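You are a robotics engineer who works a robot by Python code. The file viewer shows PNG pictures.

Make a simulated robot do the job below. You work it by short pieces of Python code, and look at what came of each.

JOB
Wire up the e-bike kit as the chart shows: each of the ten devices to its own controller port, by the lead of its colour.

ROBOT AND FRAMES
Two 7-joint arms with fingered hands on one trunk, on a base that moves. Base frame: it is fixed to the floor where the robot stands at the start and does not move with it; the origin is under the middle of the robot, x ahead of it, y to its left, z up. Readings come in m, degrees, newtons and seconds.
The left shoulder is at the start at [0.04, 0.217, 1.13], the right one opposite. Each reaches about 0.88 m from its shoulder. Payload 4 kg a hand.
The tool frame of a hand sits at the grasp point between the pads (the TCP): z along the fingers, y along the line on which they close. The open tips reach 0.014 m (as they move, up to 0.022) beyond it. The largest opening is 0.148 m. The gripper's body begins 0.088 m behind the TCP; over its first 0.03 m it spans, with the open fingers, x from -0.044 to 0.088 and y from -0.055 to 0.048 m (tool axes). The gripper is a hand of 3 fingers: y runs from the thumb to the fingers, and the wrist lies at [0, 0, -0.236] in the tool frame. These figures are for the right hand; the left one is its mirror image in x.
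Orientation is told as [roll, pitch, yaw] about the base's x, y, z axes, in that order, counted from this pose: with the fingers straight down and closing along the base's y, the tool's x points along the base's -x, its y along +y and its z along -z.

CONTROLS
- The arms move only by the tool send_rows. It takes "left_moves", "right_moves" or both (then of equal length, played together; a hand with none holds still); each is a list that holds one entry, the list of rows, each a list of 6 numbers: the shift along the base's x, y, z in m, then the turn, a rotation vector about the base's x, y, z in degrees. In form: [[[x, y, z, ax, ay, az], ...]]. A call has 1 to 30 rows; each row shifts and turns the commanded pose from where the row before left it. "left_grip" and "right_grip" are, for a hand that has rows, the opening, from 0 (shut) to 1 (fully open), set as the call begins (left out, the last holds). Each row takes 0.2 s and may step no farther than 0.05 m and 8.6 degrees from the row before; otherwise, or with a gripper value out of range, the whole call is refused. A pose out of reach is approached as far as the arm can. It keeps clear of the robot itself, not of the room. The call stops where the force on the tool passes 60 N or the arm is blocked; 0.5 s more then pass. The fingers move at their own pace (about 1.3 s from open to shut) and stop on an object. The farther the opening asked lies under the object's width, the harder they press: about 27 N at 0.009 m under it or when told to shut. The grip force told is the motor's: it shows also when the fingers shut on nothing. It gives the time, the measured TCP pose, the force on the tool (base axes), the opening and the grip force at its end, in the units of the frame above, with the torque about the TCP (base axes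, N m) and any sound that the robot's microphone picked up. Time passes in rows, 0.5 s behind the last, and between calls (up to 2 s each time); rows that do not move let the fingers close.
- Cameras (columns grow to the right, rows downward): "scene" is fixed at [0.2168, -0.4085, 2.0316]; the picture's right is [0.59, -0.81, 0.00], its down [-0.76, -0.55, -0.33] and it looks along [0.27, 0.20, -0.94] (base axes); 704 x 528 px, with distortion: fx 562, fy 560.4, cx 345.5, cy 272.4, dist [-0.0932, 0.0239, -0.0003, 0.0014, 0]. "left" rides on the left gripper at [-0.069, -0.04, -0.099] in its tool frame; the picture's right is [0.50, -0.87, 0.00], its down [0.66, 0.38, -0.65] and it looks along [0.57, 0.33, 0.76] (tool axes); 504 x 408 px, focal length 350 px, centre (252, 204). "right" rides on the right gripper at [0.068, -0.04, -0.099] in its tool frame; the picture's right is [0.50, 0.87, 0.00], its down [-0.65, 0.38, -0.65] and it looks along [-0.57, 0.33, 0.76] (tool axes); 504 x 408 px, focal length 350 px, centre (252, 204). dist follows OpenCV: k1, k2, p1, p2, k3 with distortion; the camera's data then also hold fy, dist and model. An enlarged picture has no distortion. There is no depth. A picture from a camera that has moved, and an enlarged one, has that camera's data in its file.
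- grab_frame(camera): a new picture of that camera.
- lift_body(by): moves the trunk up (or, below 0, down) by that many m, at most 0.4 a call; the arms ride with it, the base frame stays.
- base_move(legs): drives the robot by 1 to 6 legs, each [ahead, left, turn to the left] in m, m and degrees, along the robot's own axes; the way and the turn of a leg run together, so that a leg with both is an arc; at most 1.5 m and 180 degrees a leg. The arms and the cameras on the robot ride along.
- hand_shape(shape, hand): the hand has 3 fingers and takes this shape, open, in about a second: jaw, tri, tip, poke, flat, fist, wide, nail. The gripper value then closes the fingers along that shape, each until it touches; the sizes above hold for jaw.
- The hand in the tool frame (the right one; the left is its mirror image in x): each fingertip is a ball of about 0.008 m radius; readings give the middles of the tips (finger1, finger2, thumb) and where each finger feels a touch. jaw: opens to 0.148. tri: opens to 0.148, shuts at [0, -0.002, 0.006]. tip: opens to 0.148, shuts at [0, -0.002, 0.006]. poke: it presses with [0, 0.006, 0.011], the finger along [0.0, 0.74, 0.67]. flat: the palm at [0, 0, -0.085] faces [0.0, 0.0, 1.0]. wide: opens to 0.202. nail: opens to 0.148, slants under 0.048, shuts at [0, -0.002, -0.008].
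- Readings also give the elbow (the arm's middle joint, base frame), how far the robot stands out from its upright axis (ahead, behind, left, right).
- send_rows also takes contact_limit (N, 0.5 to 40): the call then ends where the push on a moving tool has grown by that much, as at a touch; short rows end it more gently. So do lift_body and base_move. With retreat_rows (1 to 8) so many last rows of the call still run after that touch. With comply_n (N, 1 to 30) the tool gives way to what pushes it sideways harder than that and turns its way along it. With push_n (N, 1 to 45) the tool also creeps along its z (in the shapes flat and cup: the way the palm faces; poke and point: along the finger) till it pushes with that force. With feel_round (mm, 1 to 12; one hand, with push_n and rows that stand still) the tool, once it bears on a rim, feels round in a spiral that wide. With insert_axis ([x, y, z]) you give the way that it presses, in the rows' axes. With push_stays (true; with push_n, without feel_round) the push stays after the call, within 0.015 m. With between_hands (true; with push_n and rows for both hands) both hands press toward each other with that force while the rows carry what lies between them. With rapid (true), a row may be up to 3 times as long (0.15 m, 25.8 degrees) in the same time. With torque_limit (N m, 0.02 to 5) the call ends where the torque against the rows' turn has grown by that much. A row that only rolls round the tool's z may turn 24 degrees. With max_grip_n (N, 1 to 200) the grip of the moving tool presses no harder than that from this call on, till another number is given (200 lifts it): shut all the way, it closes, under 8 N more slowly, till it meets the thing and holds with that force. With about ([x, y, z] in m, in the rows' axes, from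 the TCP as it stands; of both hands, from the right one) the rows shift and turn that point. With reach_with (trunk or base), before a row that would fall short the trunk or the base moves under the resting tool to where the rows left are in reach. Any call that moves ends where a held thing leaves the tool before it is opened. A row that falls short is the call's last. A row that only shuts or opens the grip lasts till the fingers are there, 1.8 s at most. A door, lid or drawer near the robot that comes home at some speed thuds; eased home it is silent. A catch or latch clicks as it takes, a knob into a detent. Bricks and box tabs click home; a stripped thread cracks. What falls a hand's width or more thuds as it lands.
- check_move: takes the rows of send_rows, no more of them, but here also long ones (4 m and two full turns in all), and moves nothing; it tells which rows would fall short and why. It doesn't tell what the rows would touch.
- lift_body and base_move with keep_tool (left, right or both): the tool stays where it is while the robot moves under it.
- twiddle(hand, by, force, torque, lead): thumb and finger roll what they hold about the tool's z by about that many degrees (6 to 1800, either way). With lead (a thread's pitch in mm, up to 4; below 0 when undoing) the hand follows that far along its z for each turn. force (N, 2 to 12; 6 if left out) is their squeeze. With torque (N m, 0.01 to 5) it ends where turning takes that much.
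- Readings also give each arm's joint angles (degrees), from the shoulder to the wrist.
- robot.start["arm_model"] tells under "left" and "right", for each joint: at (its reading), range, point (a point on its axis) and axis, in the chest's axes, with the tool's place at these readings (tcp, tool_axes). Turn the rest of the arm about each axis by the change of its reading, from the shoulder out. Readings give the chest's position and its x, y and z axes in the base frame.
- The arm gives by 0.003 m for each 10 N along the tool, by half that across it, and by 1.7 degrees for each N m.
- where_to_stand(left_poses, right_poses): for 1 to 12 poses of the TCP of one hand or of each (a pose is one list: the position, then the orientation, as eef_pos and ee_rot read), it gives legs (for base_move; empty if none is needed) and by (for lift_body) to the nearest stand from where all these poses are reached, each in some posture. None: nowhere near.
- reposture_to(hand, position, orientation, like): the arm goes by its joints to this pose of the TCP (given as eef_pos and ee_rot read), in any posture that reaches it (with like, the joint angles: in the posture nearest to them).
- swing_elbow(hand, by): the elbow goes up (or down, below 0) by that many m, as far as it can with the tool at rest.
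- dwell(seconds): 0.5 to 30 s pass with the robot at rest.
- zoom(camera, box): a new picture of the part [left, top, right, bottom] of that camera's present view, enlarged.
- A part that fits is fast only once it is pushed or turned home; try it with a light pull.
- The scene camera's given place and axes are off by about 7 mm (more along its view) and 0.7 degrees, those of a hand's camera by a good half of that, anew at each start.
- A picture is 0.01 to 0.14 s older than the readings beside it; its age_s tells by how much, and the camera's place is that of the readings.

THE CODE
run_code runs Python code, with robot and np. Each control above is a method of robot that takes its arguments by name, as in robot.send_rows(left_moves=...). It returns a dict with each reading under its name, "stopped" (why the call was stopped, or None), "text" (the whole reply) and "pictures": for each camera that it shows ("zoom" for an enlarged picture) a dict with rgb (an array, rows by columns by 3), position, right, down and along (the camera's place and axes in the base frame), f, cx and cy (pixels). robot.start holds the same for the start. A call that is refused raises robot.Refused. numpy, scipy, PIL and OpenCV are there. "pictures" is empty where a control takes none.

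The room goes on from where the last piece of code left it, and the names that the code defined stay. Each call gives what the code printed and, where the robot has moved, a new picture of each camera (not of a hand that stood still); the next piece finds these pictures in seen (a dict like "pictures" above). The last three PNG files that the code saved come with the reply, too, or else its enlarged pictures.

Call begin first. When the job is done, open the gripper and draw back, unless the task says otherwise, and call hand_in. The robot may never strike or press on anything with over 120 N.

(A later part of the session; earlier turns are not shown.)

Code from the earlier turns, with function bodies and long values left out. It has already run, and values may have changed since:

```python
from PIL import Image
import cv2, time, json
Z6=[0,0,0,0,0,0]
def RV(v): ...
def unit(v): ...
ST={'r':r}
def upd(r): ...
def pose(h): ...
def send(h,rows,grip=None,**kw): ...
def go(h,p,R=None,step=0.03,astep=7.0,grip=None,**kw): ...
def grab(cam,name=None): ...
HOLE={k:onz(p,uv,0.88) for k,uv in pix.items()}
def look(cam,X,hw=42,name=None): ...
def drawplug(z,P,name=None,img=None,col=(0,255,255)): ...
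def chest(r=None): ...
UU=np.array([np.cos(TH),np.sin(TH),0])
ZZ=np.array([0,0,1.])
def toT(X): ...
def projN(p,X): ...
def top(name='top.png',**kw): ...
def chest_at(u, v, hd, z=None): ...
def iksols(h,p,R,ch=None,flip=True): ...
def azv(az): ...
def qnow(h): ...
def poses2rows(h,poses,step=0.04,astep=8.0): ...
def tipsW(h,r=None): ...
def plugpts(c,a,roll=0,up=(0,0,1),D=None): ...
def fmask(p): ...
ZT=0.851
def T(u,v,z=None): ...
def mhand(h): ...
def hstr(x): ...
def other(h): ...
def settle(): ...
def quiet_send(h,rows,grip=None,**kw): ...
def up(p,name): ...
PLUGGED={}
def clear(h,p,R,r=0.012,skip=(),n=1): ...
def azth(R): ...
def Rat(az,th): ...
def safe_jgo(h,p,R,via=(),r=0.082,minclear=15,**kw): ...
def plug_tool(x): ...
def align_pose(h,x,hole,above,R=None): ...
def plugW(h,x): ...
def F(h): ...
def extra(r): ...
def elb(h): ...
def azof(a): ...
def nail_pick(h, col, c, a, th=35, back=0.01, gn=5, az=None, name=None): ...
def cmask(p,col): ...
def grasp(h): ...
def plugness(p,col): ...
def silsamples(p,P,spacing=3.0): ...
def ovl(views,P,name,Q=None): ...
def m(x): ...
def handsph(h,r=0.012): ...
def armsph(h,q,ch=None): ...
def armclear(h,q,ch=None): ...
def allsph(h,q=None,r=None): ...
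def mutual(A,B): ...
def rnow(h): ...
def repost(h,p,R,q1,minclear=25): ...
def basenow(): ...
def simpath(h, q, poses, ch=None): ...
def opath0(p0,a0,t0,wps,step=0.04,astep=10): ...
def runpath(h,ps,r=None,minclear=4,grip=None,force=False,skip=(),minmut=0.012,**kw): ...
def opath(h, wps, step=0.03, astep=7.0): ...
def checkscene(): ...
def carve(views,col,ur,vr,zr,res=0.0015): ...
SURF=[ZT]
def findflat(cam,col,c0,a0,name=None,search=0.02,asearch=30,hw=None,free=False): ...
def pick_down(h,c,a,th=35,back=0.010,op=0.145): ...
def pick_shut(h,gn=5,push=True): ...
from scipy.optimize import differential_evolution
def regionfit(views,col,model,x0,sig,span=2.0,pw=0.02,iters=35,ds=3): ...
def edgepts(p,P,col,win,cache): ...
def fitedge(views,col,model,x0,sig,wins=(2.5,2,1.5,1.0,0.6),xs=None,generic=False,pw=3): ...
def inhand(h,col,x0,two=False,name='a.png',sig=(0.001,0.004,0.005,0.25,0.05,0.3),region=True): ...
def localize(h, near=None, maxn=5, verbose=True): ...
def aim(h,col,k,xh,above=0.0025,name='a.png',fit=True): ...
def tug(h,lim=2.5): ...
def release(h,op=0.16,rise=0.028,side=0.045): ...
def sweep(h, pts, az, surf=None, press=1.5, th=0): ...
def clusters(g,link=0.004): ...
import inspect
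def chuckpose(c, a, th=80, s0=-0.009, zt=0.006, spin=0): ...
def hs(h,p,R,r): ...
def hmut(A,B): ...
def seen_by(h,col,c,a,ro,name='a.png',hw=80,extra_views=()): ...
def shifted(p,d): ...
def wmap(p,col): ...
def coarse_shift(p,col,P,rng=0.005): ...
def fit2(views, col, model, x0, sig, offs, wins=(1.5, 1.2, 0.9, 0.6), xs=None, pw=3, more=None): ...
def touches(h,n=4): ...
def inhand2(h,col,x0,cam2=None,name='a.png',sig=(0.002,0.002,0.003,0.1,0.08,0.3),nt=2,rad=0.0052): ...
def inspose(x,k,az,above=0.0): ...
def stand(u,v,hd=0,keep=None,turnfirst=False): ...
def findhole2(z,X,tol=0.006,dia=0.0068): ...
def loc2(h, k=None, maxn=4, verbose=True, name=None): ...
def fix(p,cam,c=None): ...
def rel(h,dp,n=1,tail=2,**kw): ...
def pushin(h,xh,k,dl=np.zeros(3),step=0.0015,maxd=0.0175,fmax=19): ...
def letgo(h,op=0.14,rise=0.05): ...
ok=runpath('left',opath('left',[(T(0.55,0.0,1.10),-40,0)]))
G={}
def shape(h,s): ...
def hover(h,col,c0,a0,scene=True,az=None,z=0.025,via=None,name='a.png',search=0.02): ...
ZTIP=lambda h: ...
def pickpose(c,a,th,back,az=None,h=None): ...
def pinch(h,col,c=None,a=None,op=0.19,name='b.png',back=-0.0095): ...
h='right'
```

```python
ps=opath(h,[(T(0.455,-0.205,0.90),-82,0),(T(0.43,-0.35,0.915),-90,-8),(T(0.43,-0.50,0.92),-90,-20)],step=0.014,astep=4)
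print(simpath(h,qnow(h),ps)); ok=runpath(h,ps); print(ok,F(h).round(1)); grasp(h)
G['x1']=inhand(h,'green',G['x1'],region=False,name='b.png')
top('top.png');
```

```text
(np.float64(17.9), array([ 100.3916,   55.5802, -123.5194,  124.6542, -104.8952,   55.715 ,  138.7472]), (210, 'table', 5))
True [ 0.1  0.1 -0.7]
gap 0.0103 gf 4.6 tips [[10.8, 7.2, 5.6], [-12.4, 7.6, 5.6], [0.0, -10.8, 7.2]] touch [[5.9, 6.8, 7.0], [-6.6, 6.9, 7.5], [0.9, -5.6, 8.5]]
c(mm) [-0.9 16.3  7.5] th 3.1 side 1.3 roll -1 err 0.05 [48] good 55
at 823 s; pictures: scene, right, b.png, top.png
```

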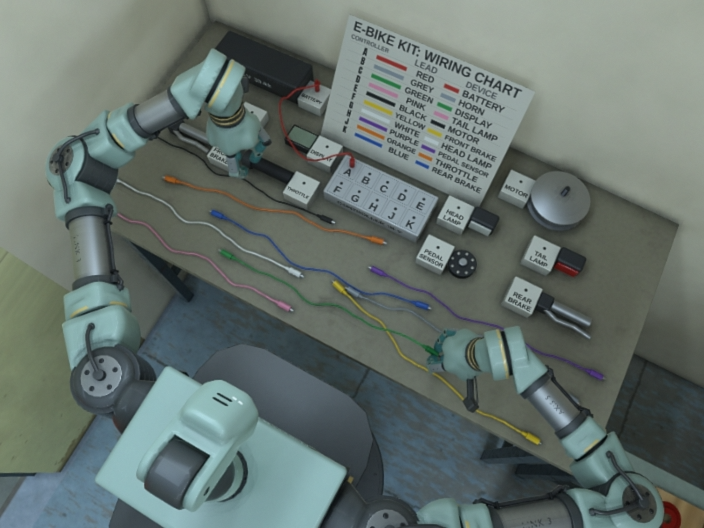

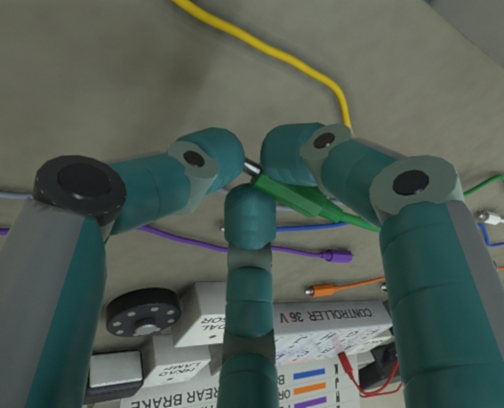

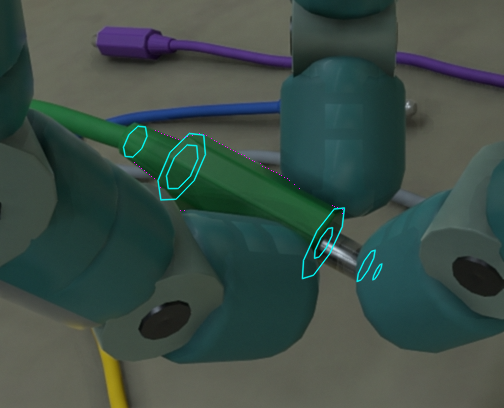

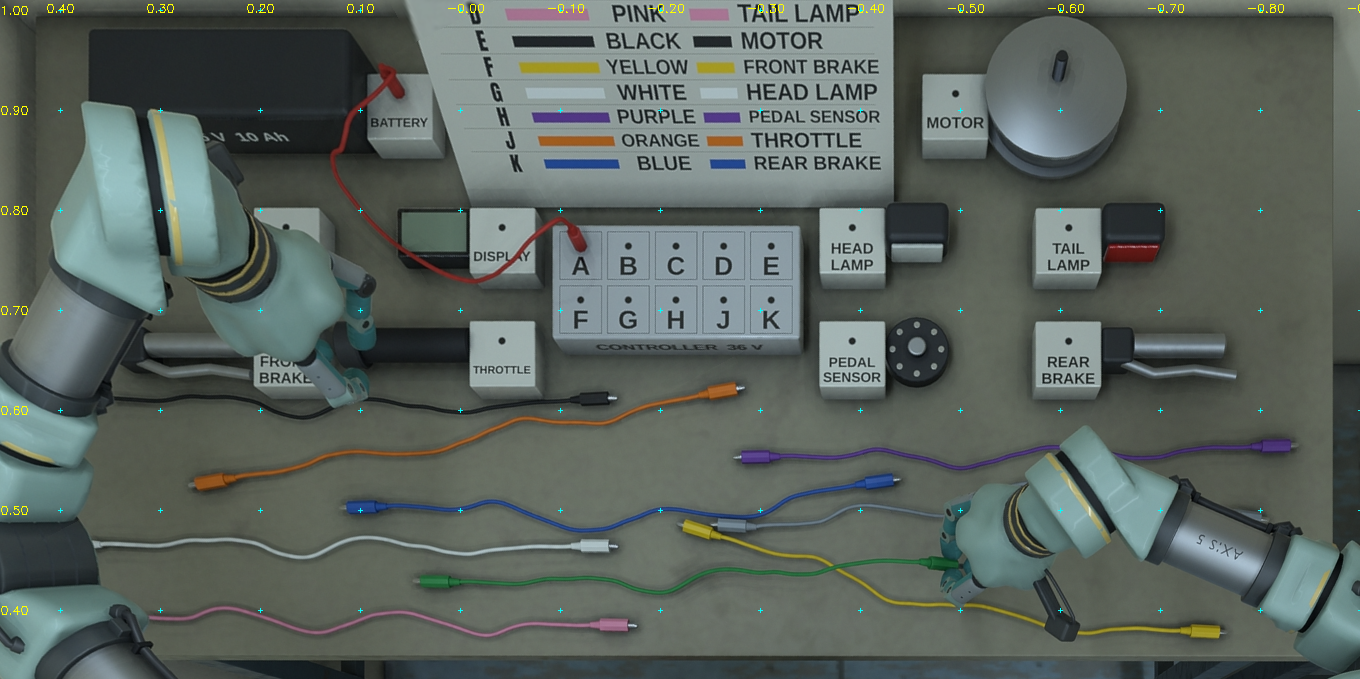

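```python
def pretake(h2,col,th=78,via=None,name='a.png',refit=False):
    h1=other(h2)
    if refit: G['x1']=inhand(h1,col,G['x1'],region=False,name=None)
    cw,aw=mhand(h1)(G['x1'])[:2]; p2,R2=chuckpose(cw,aw,th,-0.0095); upv=unit(ZZ-aw*(ZZ@aw)); az2,t2=azth(R2)
    a0=azth(pose(h2)[1])[0]; az2=(az2+180)%360-180
    if abs(ST['r'][h2+'_finger_gap']-0.03)>0.005: quiet_send(h2,[Z6]*6,grip=0.21)
    ps=opath(h2,(via or [])+[(p2-aw*0.08+upv*0.05,az2,t2),(p2-aw*0.024+upv*0.018,az2,t2)],step=0.025)
    print(simpath(h2,qnow(h2),ps))
    if not runpath(h2,ps,r=0.024,minmut=0.006): return False
    G['c2'],G['a2'],G['ro2']=seen_by(h2,col,cw,aw,np.degrees(G['x1'][5]),name=name); G['th']=th; return True
def seen_by(h,col,c,a,ro,name='a.png',hw=80):
    z=look(h,c,hw); s=unit(np.cross(ZZ,a)); t=np.cross(a,s)
    def m(x): return c+x[:3],unit(a+s*x[3]+t*x[4]),ro+np.degrees(x[5]),(0,0,1),None
    sig=(0.0018,0.0018,0.0018,0.05,0.05,0.3); d0=coarse_shift(z,col,plugpts(*m(np.zeros(6))),0.004)
    x,e,n,Q=fitedge([z],col,m,np.zeros(6),sig,(1.5,1.2,0.9,0.6),xs=np.r_[d0,0,0,0])
    print('seen by',h,'shift (axial,side,up)',np.round([x[:3]@a*1000,x[:3]@s*1000,x[:3]@t*1000],1),'turn',np.degrees(x[3:5]).round(1),'err %.2f'%e,n,'good',ST['good'])
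    if name: ovl([z],plugpts(*m(x)),name,Q)
    return m(x)[:3]
print(pretake('left','green',via=[(T(0.48,-0.15,1.04),-90,30)]))
c2,a2=G['c2'],G['a2']; p2,R2=chuckpose(c2,a2,78,-0.0095); upv=unit(ZZ-a2*(ZZ@a2)); A_=hs('right',*pose('right'),0.013)
for da,du in ((-0.024,0.018),(-0.016,0.015),(-0.009,0.010),(-0.003,0.003),(0,0)): print(da,du,hmut(A_,hs('left',p2+a2*da+upv*du,R2,0.023))[0])
print(hmut(A_,hs('left',p2,R2,0.012)),hmut(hs('right',*pose('right'),0.02),hs('left',p2,R2,0.012))[0])
```

```text
(np.float64(21.3), array([  88.8619,   16.6362, -117.4324,  113.0894, -140.561 ,   14.6691,   34.8232]), (152, 'lwall', 2))
seen by left shift (axial,side,up) [ 0.1  1.7 -1.1] turn [ 1.9 -1.7] err 0.09 [32] good 47
True
-0.024 0.018 (np.float64(19.6), 'f1_1', 'f1_0')
-0.016 0.015 (np.float64(13.5), 'f1_1', 'f1_0')
-0.009 0.01 (np.float64(10.6), 'f1_0.5', 'f1_0')
-0.003 0.003 (np.float64(8.5), 'f2_1', 'th_0')
0 0 (np.float64(5.8), 'f2_0.5', 'th_0')
[(np.float64(3.7), 'f2_0.5', 'th_0'), (np.float64(5.5), 'f2_0', 'th_0'), (np.float64(5.8), 'f1_0', 'f1_0')] (np.float64(3.5), 'f2_0', 'f2_0')
at 831 s; pictures: scene, left, a.png
```

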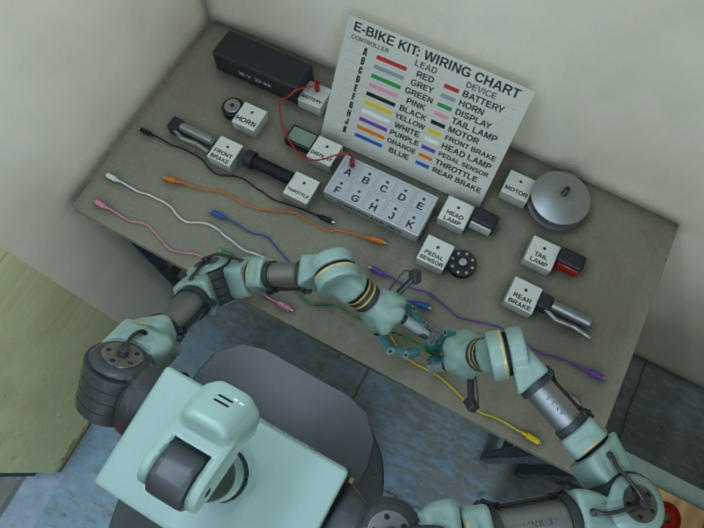

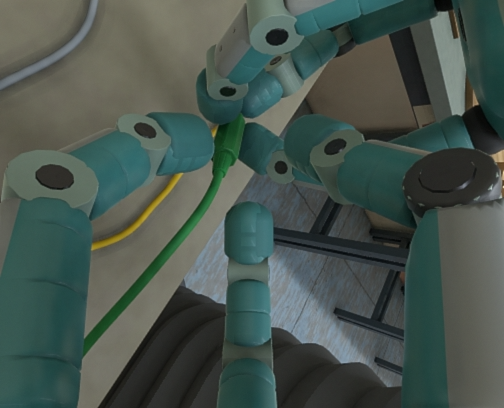

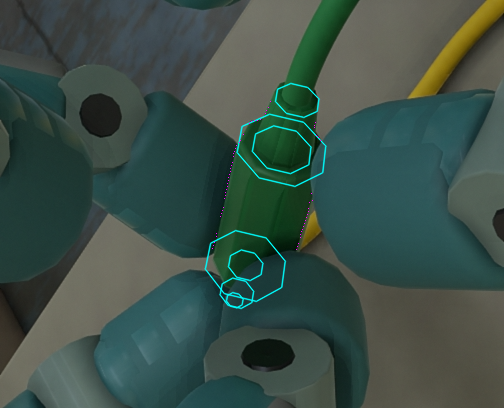

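```python
def take(h2,col,name='a.png',gn=12):
    h1=other(h2); c2,a2=G['c2'],G['a2']; p2,R2=chuckpose(c2,a2,G['th'],-0.0095); upv=unit(ZZ-a2*(ZZ@a2)); p0,R0=pose(h2)
    W=[(-0.016,0.015),(-0.012,0.0125),(-0.009,0.010),(-0.006,0.0065),(-0.003,0.003),(0,0)]
    ps=[(p2+a2*da+upv*du,R2) for da,du in W]
    r=send(h2,poses2rows(h2,ps,0.006,3)+[Z6]*2,contact_limit=2.0)
    if r['stopped']: return False
    r=quiet_send(h2,[Z6]*6,grip=0.0,max_grip_n=5); tc=touches(h2,1); grasp(h2); print(F(h1).round(1),F(h2).round(1))
    if tc is None or not 0.006<ST['r'][h2+'_finger_gap']<0.014 or np.abs(tc[:,2]-0.006).max()>0.0045: print('TAKE DOUBTFUL'); look(h2,c2,100,name); return False
    return giveup(h2,col,name,gn)
def giveup(h2,col,name='a.png',gn=12):
    h1=other(h2); c2,a2=G['c2'],G['a2']
    quiet_send(h2,[Z6]*2,grip=0.0,max_grip_n=8)
    quiet_send(h1,[Z6]*3,grip=0.17); pr,Rr=pose(h1)
    send(h1,poses2rows(h1,[(pr+a2*0.012-Rr[:,2]*0.005,Rr),(pr+a2*0.03-Rr[:,2]*0.02,Rr),(pr+a2*0.06-Rr[:,2]*0.07,Rr)],0.012,3))
    quiet_send(h2,[Z6]*3,grip=0.0,max_grip_n=gn); grasp(h2)
    G['xh']=fitheld(h2,col,name); return True
def fitheld(h,col,name='a.png',x0=None,cam2=None):
    # first guess from the touches, then a region fit, then the edges
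    tc=touches(h,2); m=mhand(h)
    if x0 is None:
        cc=np.r_[circ(tc),0.006] if tc is not None else np.array([0,-0.002,0.006]); th=np.radians(83)
        x0=np.r_[cc+0.0095*np.array([0,-np.cos(th),np.sin(th)]),th,0,0]
    x0=np.array(x0,float); v=look(h,m(x0)[0],80)
    xs=regionfit([v],col,m,x0,(0.0007,0.0007,0.002,0.06,0.05,0.25),span=2.0,iters=25)
    return inhand2(h,col,xs,cam2,name)
def circ(tc):
    A=2*(tc[1:,:2]-tc[0,:2]); b=(tc[1:,:2]**2).sum(1)-(tc[0,:2]**2).sum(); return np.linalg.solve(A,b)
print(take('left','green'))
```

```text
gap 0.0097 gf 3.5 tips [[-10.3, 5.2, 5.7], [11.8, 6.4, 5.8], [0.4, -11.3, 6.3]] touch [[-3.9, 3.0, 5.7], [6.3, 4.3, 4.7], [-0.7, -5.5, 6.7]]
[0.2 0.2 0. ] [ 0.   0.  -0.1]
gap 0.0101 gf 8.0 tips [[-9.8, 4.9, 5.2], [11.8, 6.9, 5.8], [-0.2, -10.9, 5.0]] touch [[-3.9, 2.8, 4.9], [7.0, 4.2, 5.1], [0.6, -6.0, 6.5]]
c(mm) [ 1.1 -0.3 15. ] th 79.5 side -3.8 roll 1 tip [-0.5 -4.6 38.1] err 0.12 [23] good 40 off2 [] grip at -9.8
True
at 844 s; pictures: scene, right, left, a.png
```

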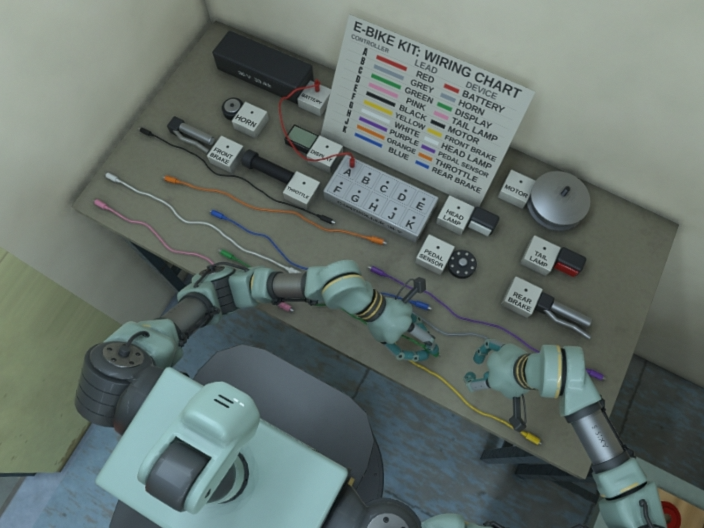

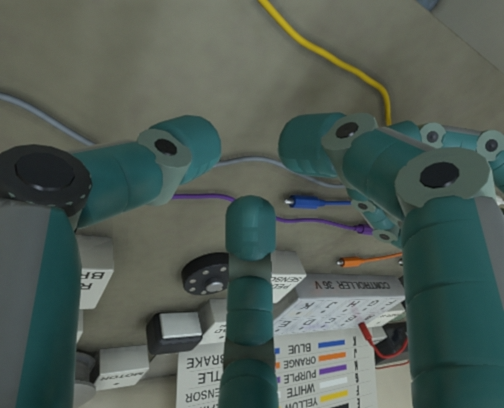

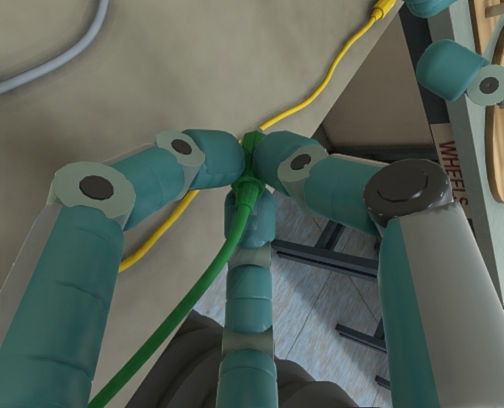

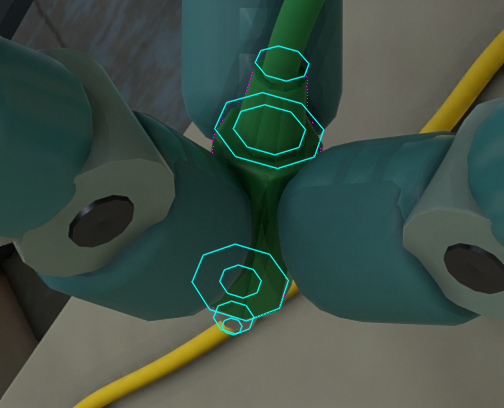

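```python
def inspose(h,x,k,az,above=0.0): return align_pose(h,x,HOLE[k],above,R=Rat(az,0))
def azscan(h,x,k,azs,ch=None):
    for az_ in azs:
        p_,R_=inspose(h,x,k,az_,-0.0099); so=iksols(h,p_,R_,ch,flip=False)
        print(az_,clear(h,p_,R_,0.018,skip=(k,'ctrl') if len(k)==1 else (k,),n=1),[(s[0],s[1].round(0).tolist(),armclear(h,s[1],ch or chest())[:2]) for s in so[:1]])
ok=runpath('right',opath('right',[(T(0.44,-0.62,1.08),-60,-5)])); print(ok)
azscan('left',G['xh'],'display',(-60,-30,0),chest_at(0.08,-0.28,-35))
ps=opath('left',[(T(0.45,-0.45,0.98),-85,35),(T(0.52,-0.34,1.07),-65,5),(T(0.62,-0.2,1.08),-40,-8)],step=0.02,astep=5)
print(simpath('left',qnow('left'),ps)); ok=runpath('left',ps); print(ok,qnow('left').round(0)); grasp('left')
stand(0.08,-0.28,-35,keep='left')
```

```text
True
-60 [(-2.7, 'chart', 'cam')] [(np.float64(0.6), [96.0, 64.0, -120.0, 65.0, -107.0, 95.0, -56.0], (81, 'chart'))]
-30 [(3.5, 'chart', 'cam')] [(np.float64(0.7), [97.0, 64.0, -124.0, 60.0, -98.0, 94.0, -32.0], (72, 'chart'))]
0 [(19.3, 'chart', 'th_2')] [(np.float64(0.7), [95.0, 67.0, -119.0, 60.0, -95.0, 93.0, -5.0], (75, 'chart'))]
(np.float64(18.9), array([ 103.2382,   14.5928, -101.1123,   65.5954, -113.8705,  118.6541,  -30.022 ]), (59, 'table', 2))
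True [  96.   16.  -85.   69. -136.  134.  -37.]
gap 0.01 gf 9.6 tips [[-9.4, 4.6, 6.2], [11.5, 7.1, 5.3], [-0.2, -10.9, 5.0]] touch [[-3.7, 3.3, 4.6], [6.9, 4.1, 4.8], [0.0, -5.9, 5.7]]
base [  0.081  -0.278 -34.7  ]
at 859 s; pictures: scene, right, left
```

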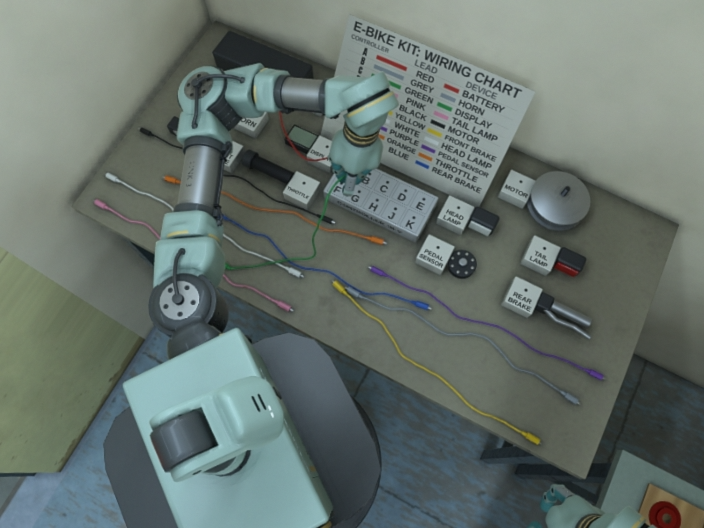

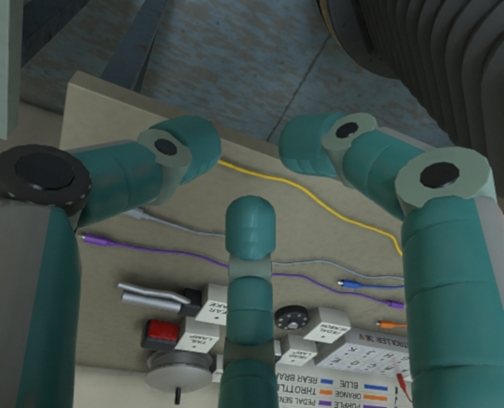

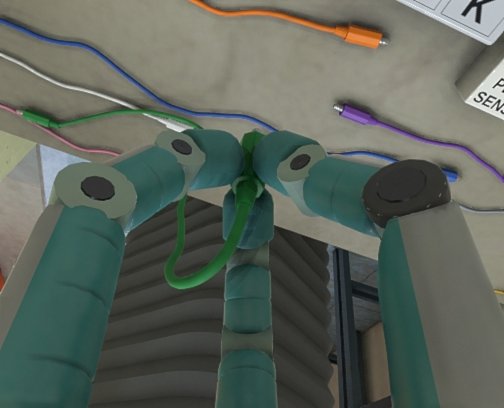

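```python
def over(h,col,k,az,via=(),hgt=0.055):
    x=G['xh']; p_,R_=inspose(h,x,k,az,hgt); a_,t_=azth(R_); a_+=360*np.round((az-a_)/360)
    ps=opath(h,list(via)+[(p_+[0,0,0.04],a_,t_)],step=0.02,astep=5)+[(p_+[0,0,0.02],R_),(p_,R_)]
    print(simpath(h,qnow(h),ps))
    if not runpath(h,ps,r=0.013): return False
    print('arm',armclear(h,qnow(h)),qnow(h).round(0)); return True
def aimat(h,col,k,above,fit=True,names=('a.png','b.png'),rot=True):
    if fit: G['xh']=inhand2(h,col,G['xh'],None,names[1])
    else: settle()
    dl,us=loc2(h,k,name=names[0]); x=G['xh']; G['dl']=dl
    t,aw=plugW(h,x); off=t+dl-HOLE[k]; print('tip-hole',np.round(toT(off)*1000,1),'lean',np.degrees(toT(aw)[:2]).round(1))
    if k not in us: print('SOCKET NOT SEEN')
    if not us: return False
    p,R=pose(h); c,at=plug_tool(x); lever=R@(c+at*0.0235); ax=np.cross(aw,-ZZ); dr=unit(ax)*np.degrees(np.arctan2(np.linalg.norm(ax),-aw[2])) if rot else np.zeros(3)
    dp=ZZ*above-off+lever-RV(dr)@lever; dz=np.array([0,0,dp[2]]); n=int(max(1,np.ceil(abs(dp[2])/0.006)))
    r=quiet_send(h,[[float(v) for v in np.r_[dp-dz,dr]/2]]*2+[[float(v) for v in np.r_[dz/n,0,0,0]]]*n+[Z6]*2,contact_limit=3)
    if r['stopped']: print(r['stopped']); return False
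    return k in us
h='left';k='display'
if over(h,'green',k,0): print(aimat(h,'green',k,0.018)); print(F(h))
look('scene',HOLE[k],58,'c.png');
```

```text
(np.float64(25.2), array([ 104.8041,   68.7969, -118.6312,   64.1644, -103.6024,  104.9691,   -6.6008]), (107, 'chart', 5))
arm (111, 'chart', 5) [  77.   71.  -73.   66. -130.  123.  -14.]
c(mm) [ 0.5 -0.8 14. ] th 78.5 side -3.2 roll -5 tip [-0.8 -5.5 37. ] err 0.15 [24] good 36 off2 [] grip at -8.8
loc [-0.7 -1.1  1.1] [('display', [-1.0, -1.6], 6.7, 60), ('throttle', [-1.7, -1.1], 6.7, 60), ('C', [-1.9, -3.8], 6.6, 60), ('H', [-2.4, -3.4], 6.6, 60)]
tip-hole [ 0.5 -0.2 57.7] lean [ 1.  -0.6]
True
[-0.0421 -0.1557 -0.42  ]
at 867 s; pictures: scene, left, b.png, a.png, c.png
```

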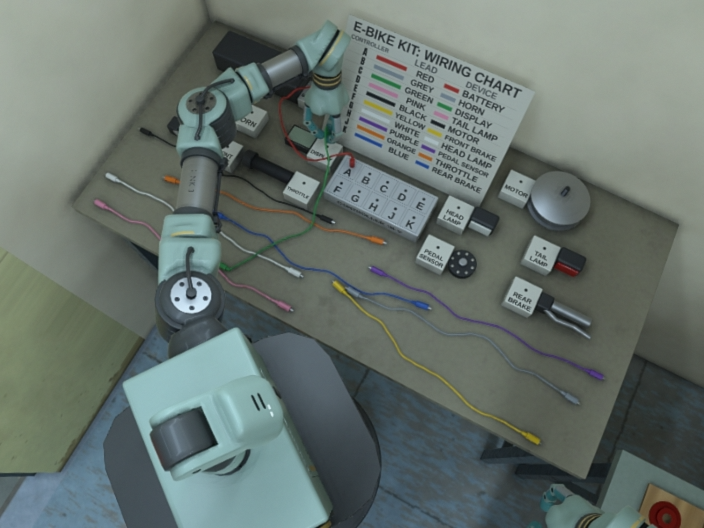

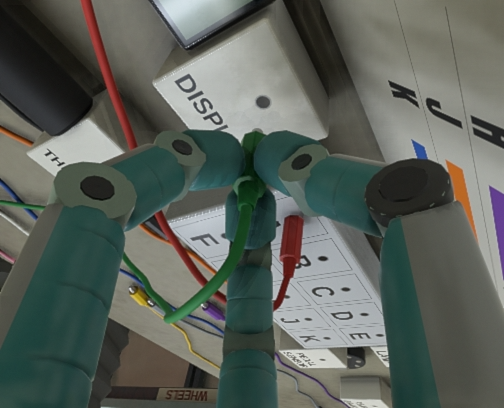

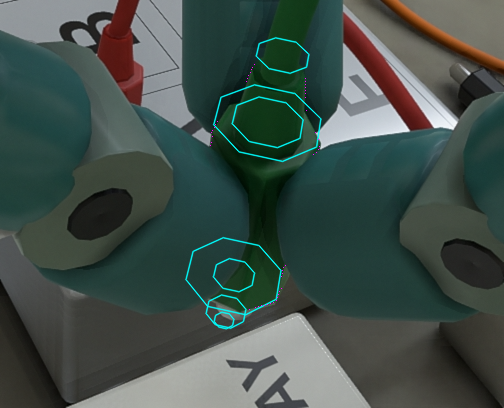

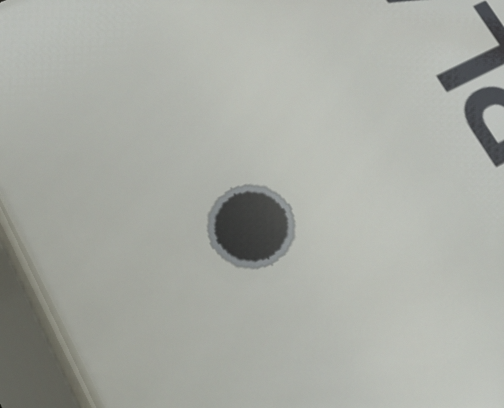

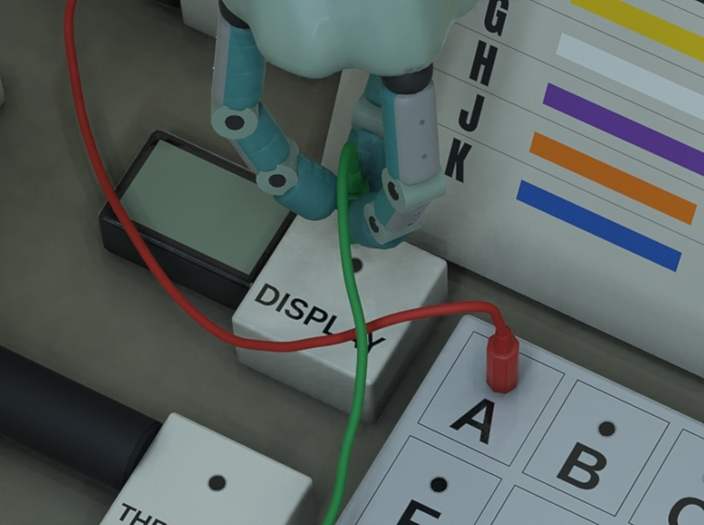

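```python
def bright(p,g=0.6):
    q=dict(p); q['rgb']=(255*(p['rgb']/255.)**g).astype(np.uint8); return q
x_=fitheld(h,'green',None,x0=G['xh'])
z=look(h,mhand(h)(x_)[0],60); P=plugpts(*mhand(h)(x_))
pl=(np.clip(plugness(z,'green'),0,1)*255).astype(np.uint8)
Image.fromarray(np.ascontiguousarray(np.hstack([bright(z)['rgb'][::-1,::-1],drawplug(bright(z),P)[::-1,::-1],np.dstack([pl]*3)[::-1,::-1]]))).save('a.png')
```

```text
c(mm) [ 0.5 -1.  12.6] th 76.4 side -7.0 roll -5 tip [-2.4 -6.5 35.2] err 0.1 [25] good 31 off2 [] grip at -7.3
at 869 s; pictures: scene, a.png
```

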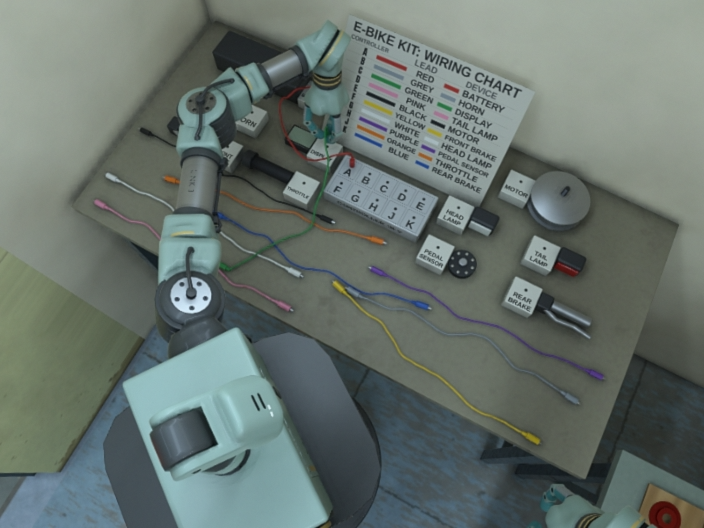

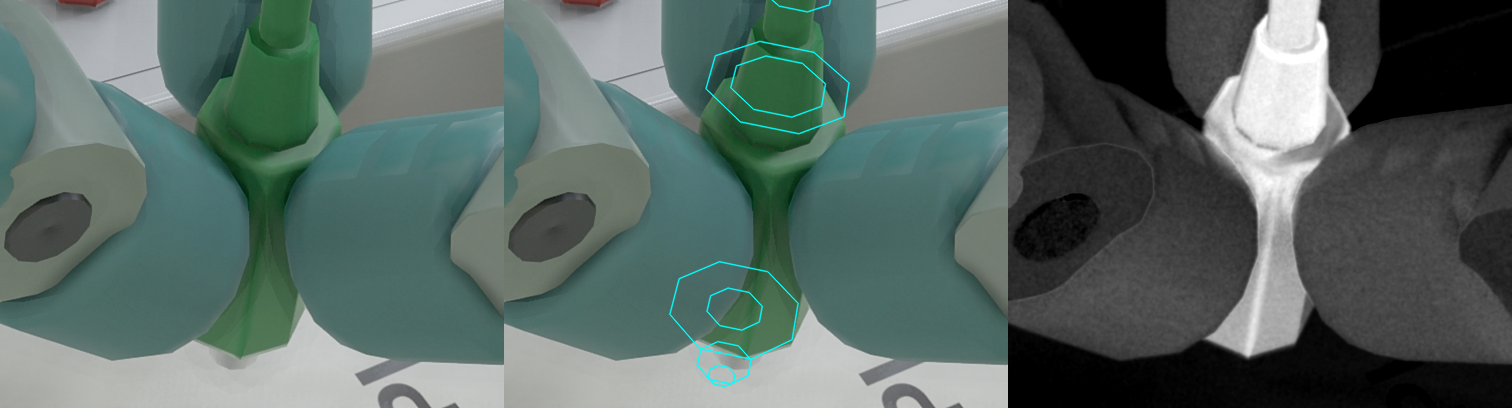

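```python
def regionheld(p,col,model,x0,sig,span=2.0,pw=0.03,iters=30,ds=2,more=None):
    x0=np.array(x0,float); sig=np.array(sig,float); pl=plugness(p,col); m=np.clip((pl-0.35)/0.3,0,1) if pl is not None else (cmask(p,col)>0)*1.0
    f=cv2.dilate(fmask(p),np.ones((5,5),np.uint8))>0
    w1=(m+(1-m)*np.where(f,0,-1.0)).astype(np.float32); w2=(2*m-1).astype(np.float32)
    w1,w2=[cv2.resize(w,None,fx=1/ds,fy=1/ds,interpolation=cv2.INTER_AREA) for w in (w1,w2)]; s=p['f']/((model(x0)[0]-p['position'])@p['along'])/1000/ds
    def cost(d):
        x=x0+d*sig; P=plugpts(*model(x)); im=np.zeros(w1.shape,np.uint8)
        for ks,val in ((('front','back'),1),(('back',),2),(('boot0','boot1'),2)):
            uv=(projN(p,np.vstack([P[k] for k in ks]))[0]/ds-0.5)*16
            cv2.fillConvexPoly(im,cv2.convexHull(np.clip(uv,-20000,20000).astype(np.int32)),val,8,4)
        tot=(w1[im==1].sum()+w2[im==2].sum()-0.6*np.clip(w2[im==2],0,1).sum()*0)/s**2
        return -tot/100+pw*(d**2).sum()+(0.01*(np.array(more(x))**2).sum() if more else 0)
    so=differential_evolution(cost,[(-span,span)]*len(x0),popsize=8,maxiter=iters,tol=0,seed=1,polish=False,x0=np.zeros(len(x0)),mutation=(0.4,0.8),recombination=0.9)
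    return x0+so.x*sig
def fitheld(h,col,name='a.png',x0=None,cam2=None,nt=3):
    tc=touches(h,nt); m=mhand(h); cc=np.r_[circ(tc),tc[:,2].mean()] if tc is not None else np.array([0,-0.001,0.006])
    th,sd=(np.radians(G['th']+2),0) if x0 is None else x0[3:5]; a_=plug_tool([0,0,0,th,sd])[1]
    x0=np.r_[cc+0.0098*a_,th,sd,0]; v=look(h,m(x0)[0]-m(x0)[1]*0.004,72); views=[v]; offs=[None]
    def more(x):
        if tc is None: return []
        c_,a_=plug_tool(x); d=tc-c_; r_=np.linalg.norm(d-np.outer(d@a_,a_),axis=1); return (r_-r_.mean())/0.0005*2
    sig=(0.0012,0.0012,0.002,0.07,0.06,0.25); xs=regionheld(v,col,m,x0,sig,more=more)
    if cam2:
        c=m(xs)[0]; po=fix(grab(cam2),cam2); d=(c-po['position'])@po['along']
        views.append(look(cam2,c,max(42,min(90,0.04*350/d)))); offs.append(coarse_shift(views[1],col,plugpts(*m(xs))))
    x0[5]=xs[5]; x,e,n,Q,vv,off=fit2(views,col,m,x0,(0.002,0.002,0.003,0.1,0.08,0.3),offs,wins=(1.0,0.8,0.6),xs=xs,more=more); c_,a_=plug_tool(x)
    print(hstr(x),'tip',np.round((c_+a_*0.0235)*1000,1),'err',round(e,2),n,'good',ST['good'],'off2',np.round(off*1000,1),'grip at %.1f'%(((tc-c_)@a_).mean()*1000) if tc is not None else 'no 3 touches')
    if name: ovl([bright(v_,0.7) for v_ in vv],plugpts(*m(x)),name,Q)
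    return x
G['xh']=fitheld(h,'green','a.png')
x_=fitheld(h,'green','b.png',x0=G['xh'])
```

```text
c(mm) [ 0.8 -0.5 14.8] th 81.3 side -1.7 roll 1 tip [ 0.1 -4.  38. ] err 0.13 [28] good 39 off2 [] grip at -9.6
c(mm) [ 0.8 -0.4 14.8] th 81.2 side -1.9 roll 1 tip [ 0. -4. 38.] err 0.15 [25] good 35 off2 [] grip at -9.4
at 873 s; pictures: scene, a.png, b.png
```

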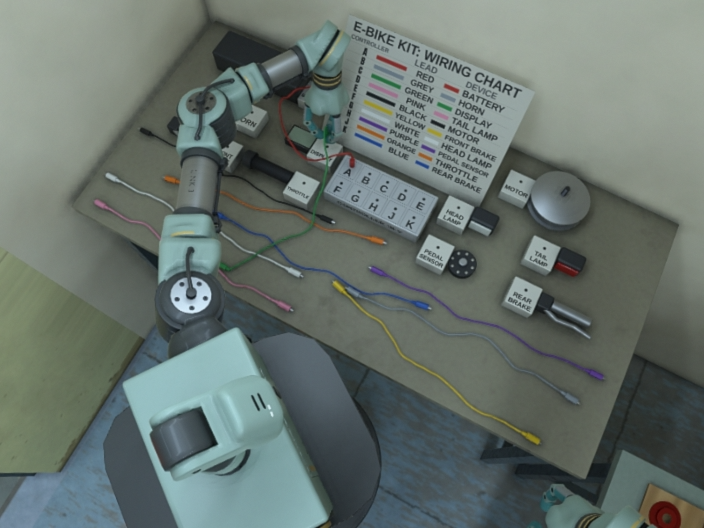

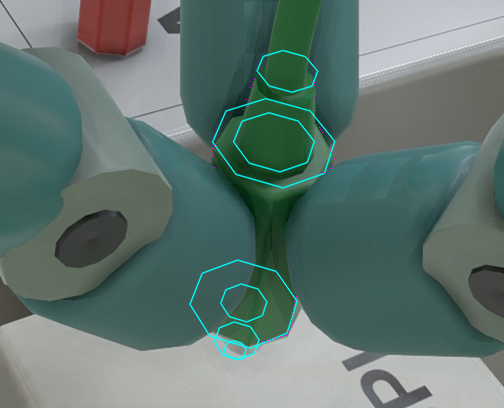

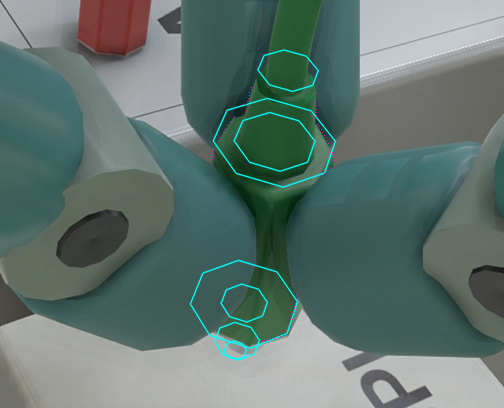

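```python
def pushin(h,k,step=0.0015,maxd=0.019,fmax=19):
    log=[]; snapd=False; xh=G['xh']; t,aw=plugW(h,xh); d0=G['above']; f0=None
    for i in range(30):
        r=quiet_send(h,[[0,0,-step,0,0,0],Z6,Z6]); f=F(h); d=d0-(i+1)*step+max(0,f[2])*0.0003
        log.append('%.1f:%.1f(%.1f,%.1f)'%(d*1000,f[2],f[0],f[1])); ex=extra(r)
        if any('snap' in l or 'click' in l for l in ex): snapd=True; log.append('SNAP'); break
        if ex: log.append(str(ex))
        if r['stopped'] or f[2]>fmax or d<-maxd or (f[2]>3.5 and d>-0.0015): break
    print(' '.join(log)); G['f']=f[2]; return snapd
if aimat(h,'green',k,0.003,fit=False):
    G['above']=0.003; sn=pushin(h,k); grasp(h)
up(look(h,HOLE[k]+[0,0,0.015],70),'b.png')
```

```text
loc [-0.5  0.5  1.4] [('display', [-1.1, -0.2], 6.7, 60), ('B', [-1.9, -2.3], 6.5, 60), ('C', [-2.1, -3.2], 6.6, 60), ('D', [-2.3, -4.2], 6.6, 60)]
tip-hole [-0.9 -2.6 17.7] lean [-2.7 -1.4]
1.5:-0.1(-0.1,0.0) 0.0:-0.4(-0.2,0.0) -1.5:0.0(0.2,0.4) -2.4:2.1(0.9,0.4) -3.5:3.4(0.6,0.3) -4.7:4.5(0.8,-0.1) -5.4:6.9(0.7,0.4) -6.5:8.3(1.2,0.9) -8.0:8.3(0.7,0.8) -8.8:10.6(1.5,0.8) -10.0:11.5(1.2,1.4) -12.1:9.8(1.6,1.2) SNAP
gap 0.01 gf 12.0 tips [[-9.0, 6.6, 4.7], [12.1, 7.1, 5.4], [0.6, -9.7, 5.0]] touch [[-5.0, 3.6, 4.9], [6.7, 3.6, 4.8], [0.5, -5.1, 5.8]]
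at 886 s; pictures: scene, left, a.png, b.png
```

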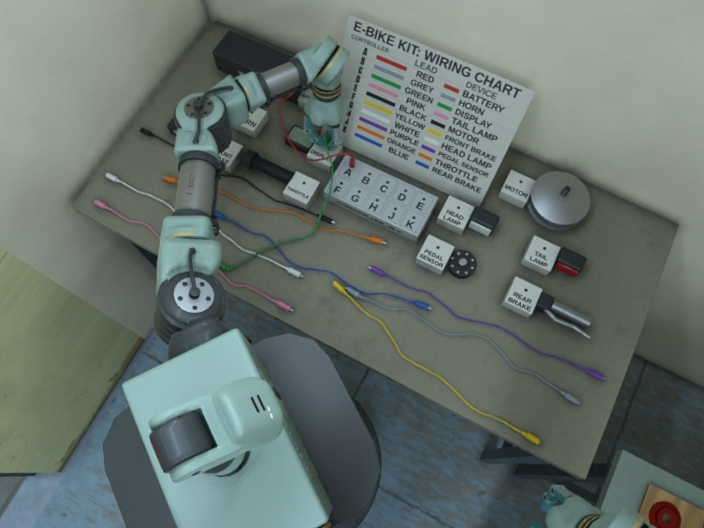

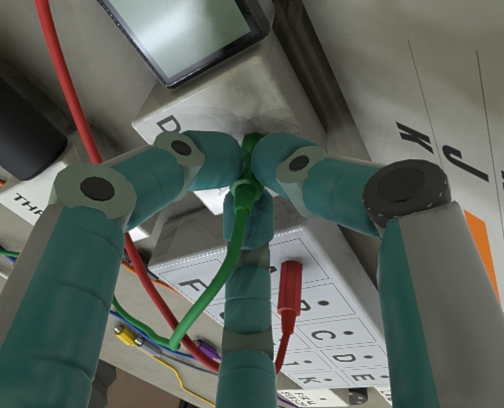

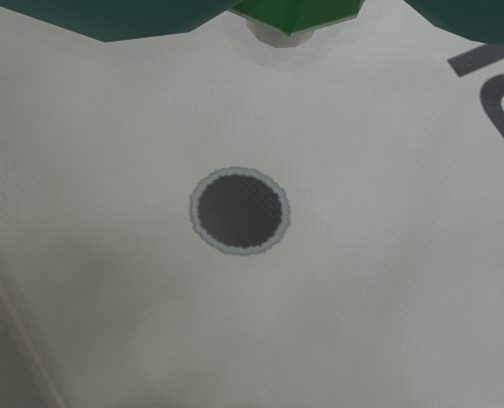

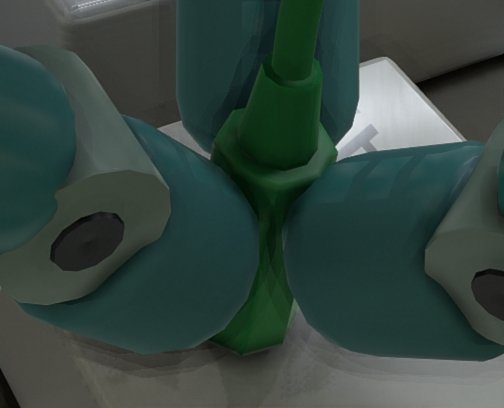

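```python
def finish(h,k,col,op=0.17,rise=0.07,name='a.png'):
    rel(h,[0,0,max(0,G['f'])*0.0003],1,1)
    f=tug(h,2.2)
    if f>-2.0: print('NO HOLD?'); return False
    quiet_send(h,[Z6]*4,grip=op); n=int(rise/0.005)
    r=quiet_send(h,[[0,0,rise/n,0,0,0]]*n+[Z6],contact_limit=2.0); print('let go',r['stopped'],extra(r),F(h).round(1))
    PLUGGED[k]=col; settle(); look('scene',HOLE[k]+[0,0,0.02],70,name); return not r['stopped']
print(finish(h,k,'green'))
```

```text
pull -2.3 N after 4 mm []
let go None [] [0.2 0.3 0.3]
True
at 898 s; pictures: scene, left, a.png
```

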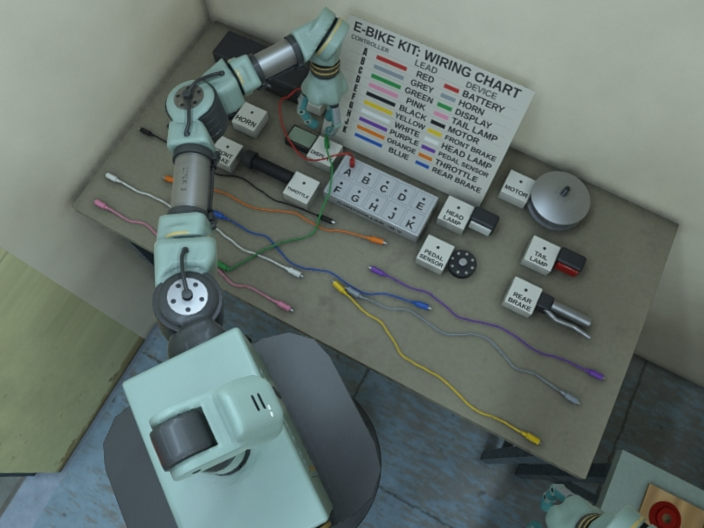

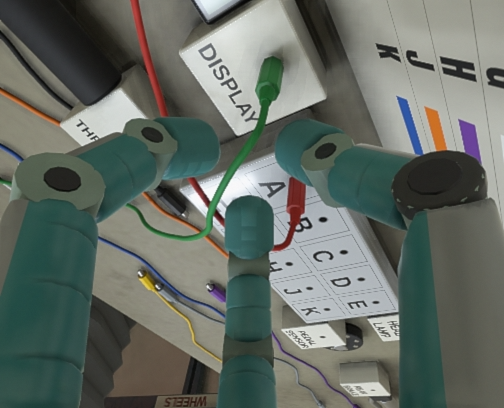

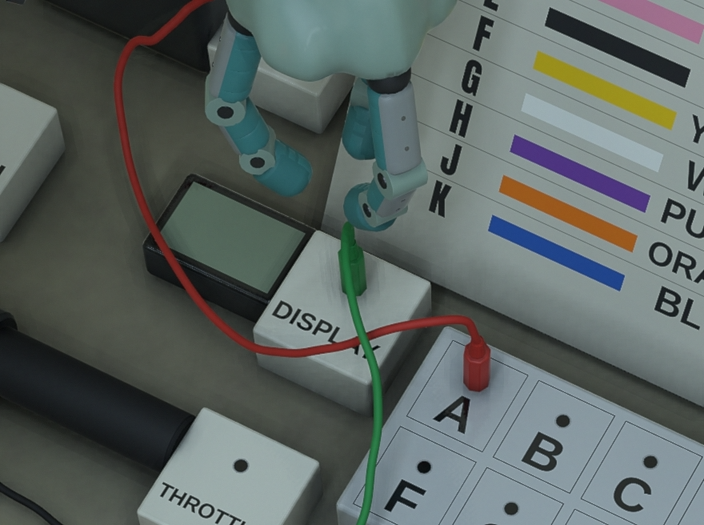

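```python
def away(h,u,v,az,z=1.08,th=0):
    p,R=pose(h); a_,t_=azth(R); a_+=360*np.round((az-a_)/360)
    return runpath(h,opath(h,[(np.r_[p[:2]-UU[:2]*0.005,max(p[2],1.045)],a_,t_),(T(u,v,z),az,th)]))
print(away('left',0.56,0.0,20))
stand(0.04,-0.28,0,keep='left'); print(elb('left'))
top('top.png');
```

```text
True
base [ 0.038 -0.281 -0.1  ]
[0.3527 0.1826 1.2441]
at 909 s; pictures: scene, right, left, top.png
```

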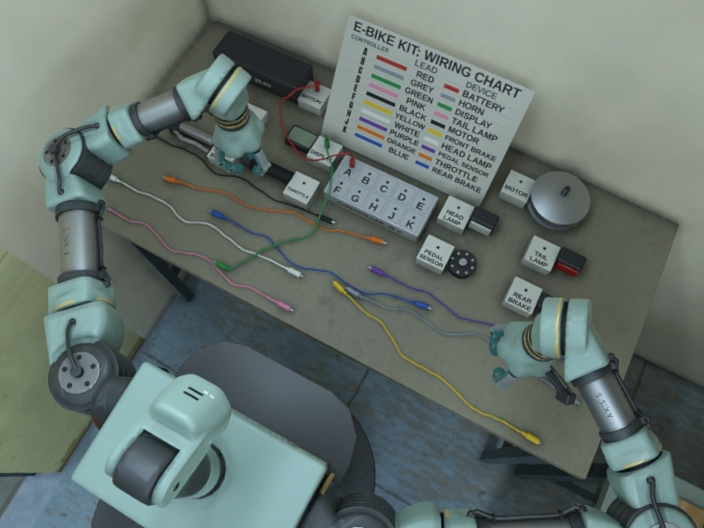

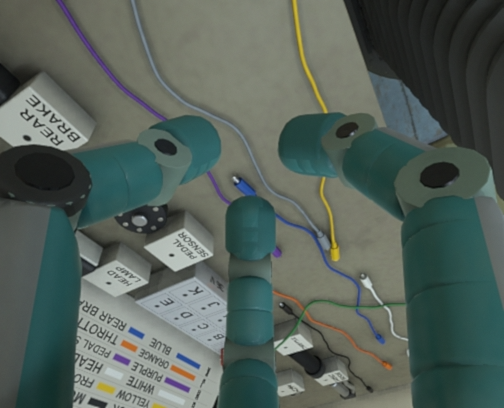

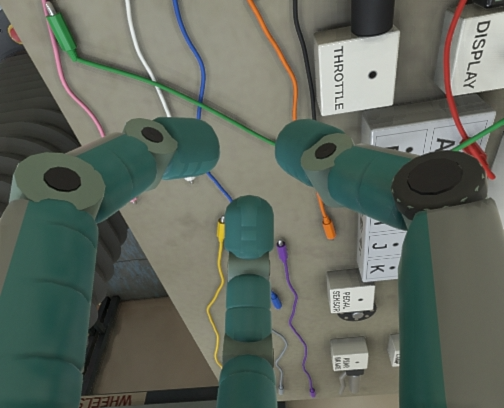

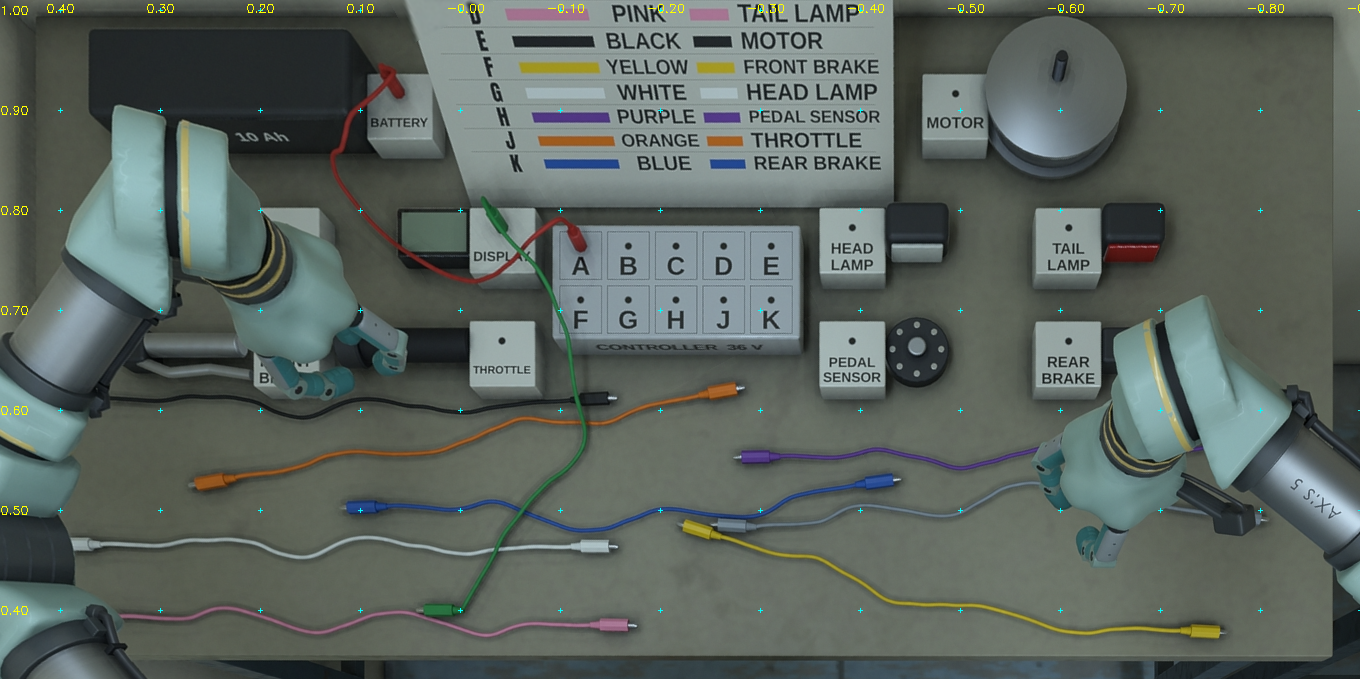

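```python
def nudge(h,pts,az,hgt=0.001,surf=None,touch=False,step=0.004,lift=0.06):
    # shut fingertips, their underside hgt over the surface, slide along the points
    surf=ZT if surf is None else surf; R=Rat(az,0); P=[T(u,v,surf+0.0085+hgt+ZTIP(h)) for u,v in pts]
    if ST['r'][h+'_finger_gap']>0.004: quiet_send(h,[Z6]*5,grip=0.0,max_grip_n=3)
    p0=pose(h)[0]
    if not runpath(h,opath(h,[(np.r_[P[0][:2],max(P[0][2]+lift,min(p0[2],1.02))],az,0),(P[0]+[0,0,0.015],az,0)]),minclear=0): return False
    r=go(h,P[0],R,step=0.003,contact_limit=2); settle(); print('tips z',((tipsW(h)[:,2]-surf)*1000).round(1))
    if r['stopped']: rel(h,[0,0,0.002])
    for a_,b_ in zip(P[:-1],P[1:]):
        n=int(np.ceil(np.linalg.norm(b_-a_)/step)); r=send(h,[[float(v) for v in np.r_[(b_-a_)/n,0,0,0]]]*n,contact_limit=3)
        if r['stopped']: break
    d=-unit(P[-1]-P[-2])*0.004
    quiet_send(h,[[float(d[0]),float(d[1]),0.002,0,0,0]]+[[0,0,lift/4,0,0,0]]*4); settle(); return True
c,a,*_=findflat('scene','green',T(0.40,0.023),azv(90),None)
u,v,_=toT(c)
nudge('left',[(u-0.029,v),(u+0.008,v-0.002)],60,hgt=0.0055)
res_=hover('left','green',T(u+0.027,v),azv(90),scene=False,az=90,z=0.035)
```

```text
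green score 30/30 T [0.3985 0.0174] ang 89.5 pitch 0.0 roll -2 err 0.07 [56] moved [-0.7 -5.8]
tips z [11.3 11.9 12.8]
green score 17/30 T [0.4139 0.0196] ang 89.6 pitch -0.0 roll 15 err 0.03 [105] moved [-11.8   0.6]
q [  47.   60.  -55.  123. -150.  120.  104.]
at 926 s; pictures: scene, left, a.png
```

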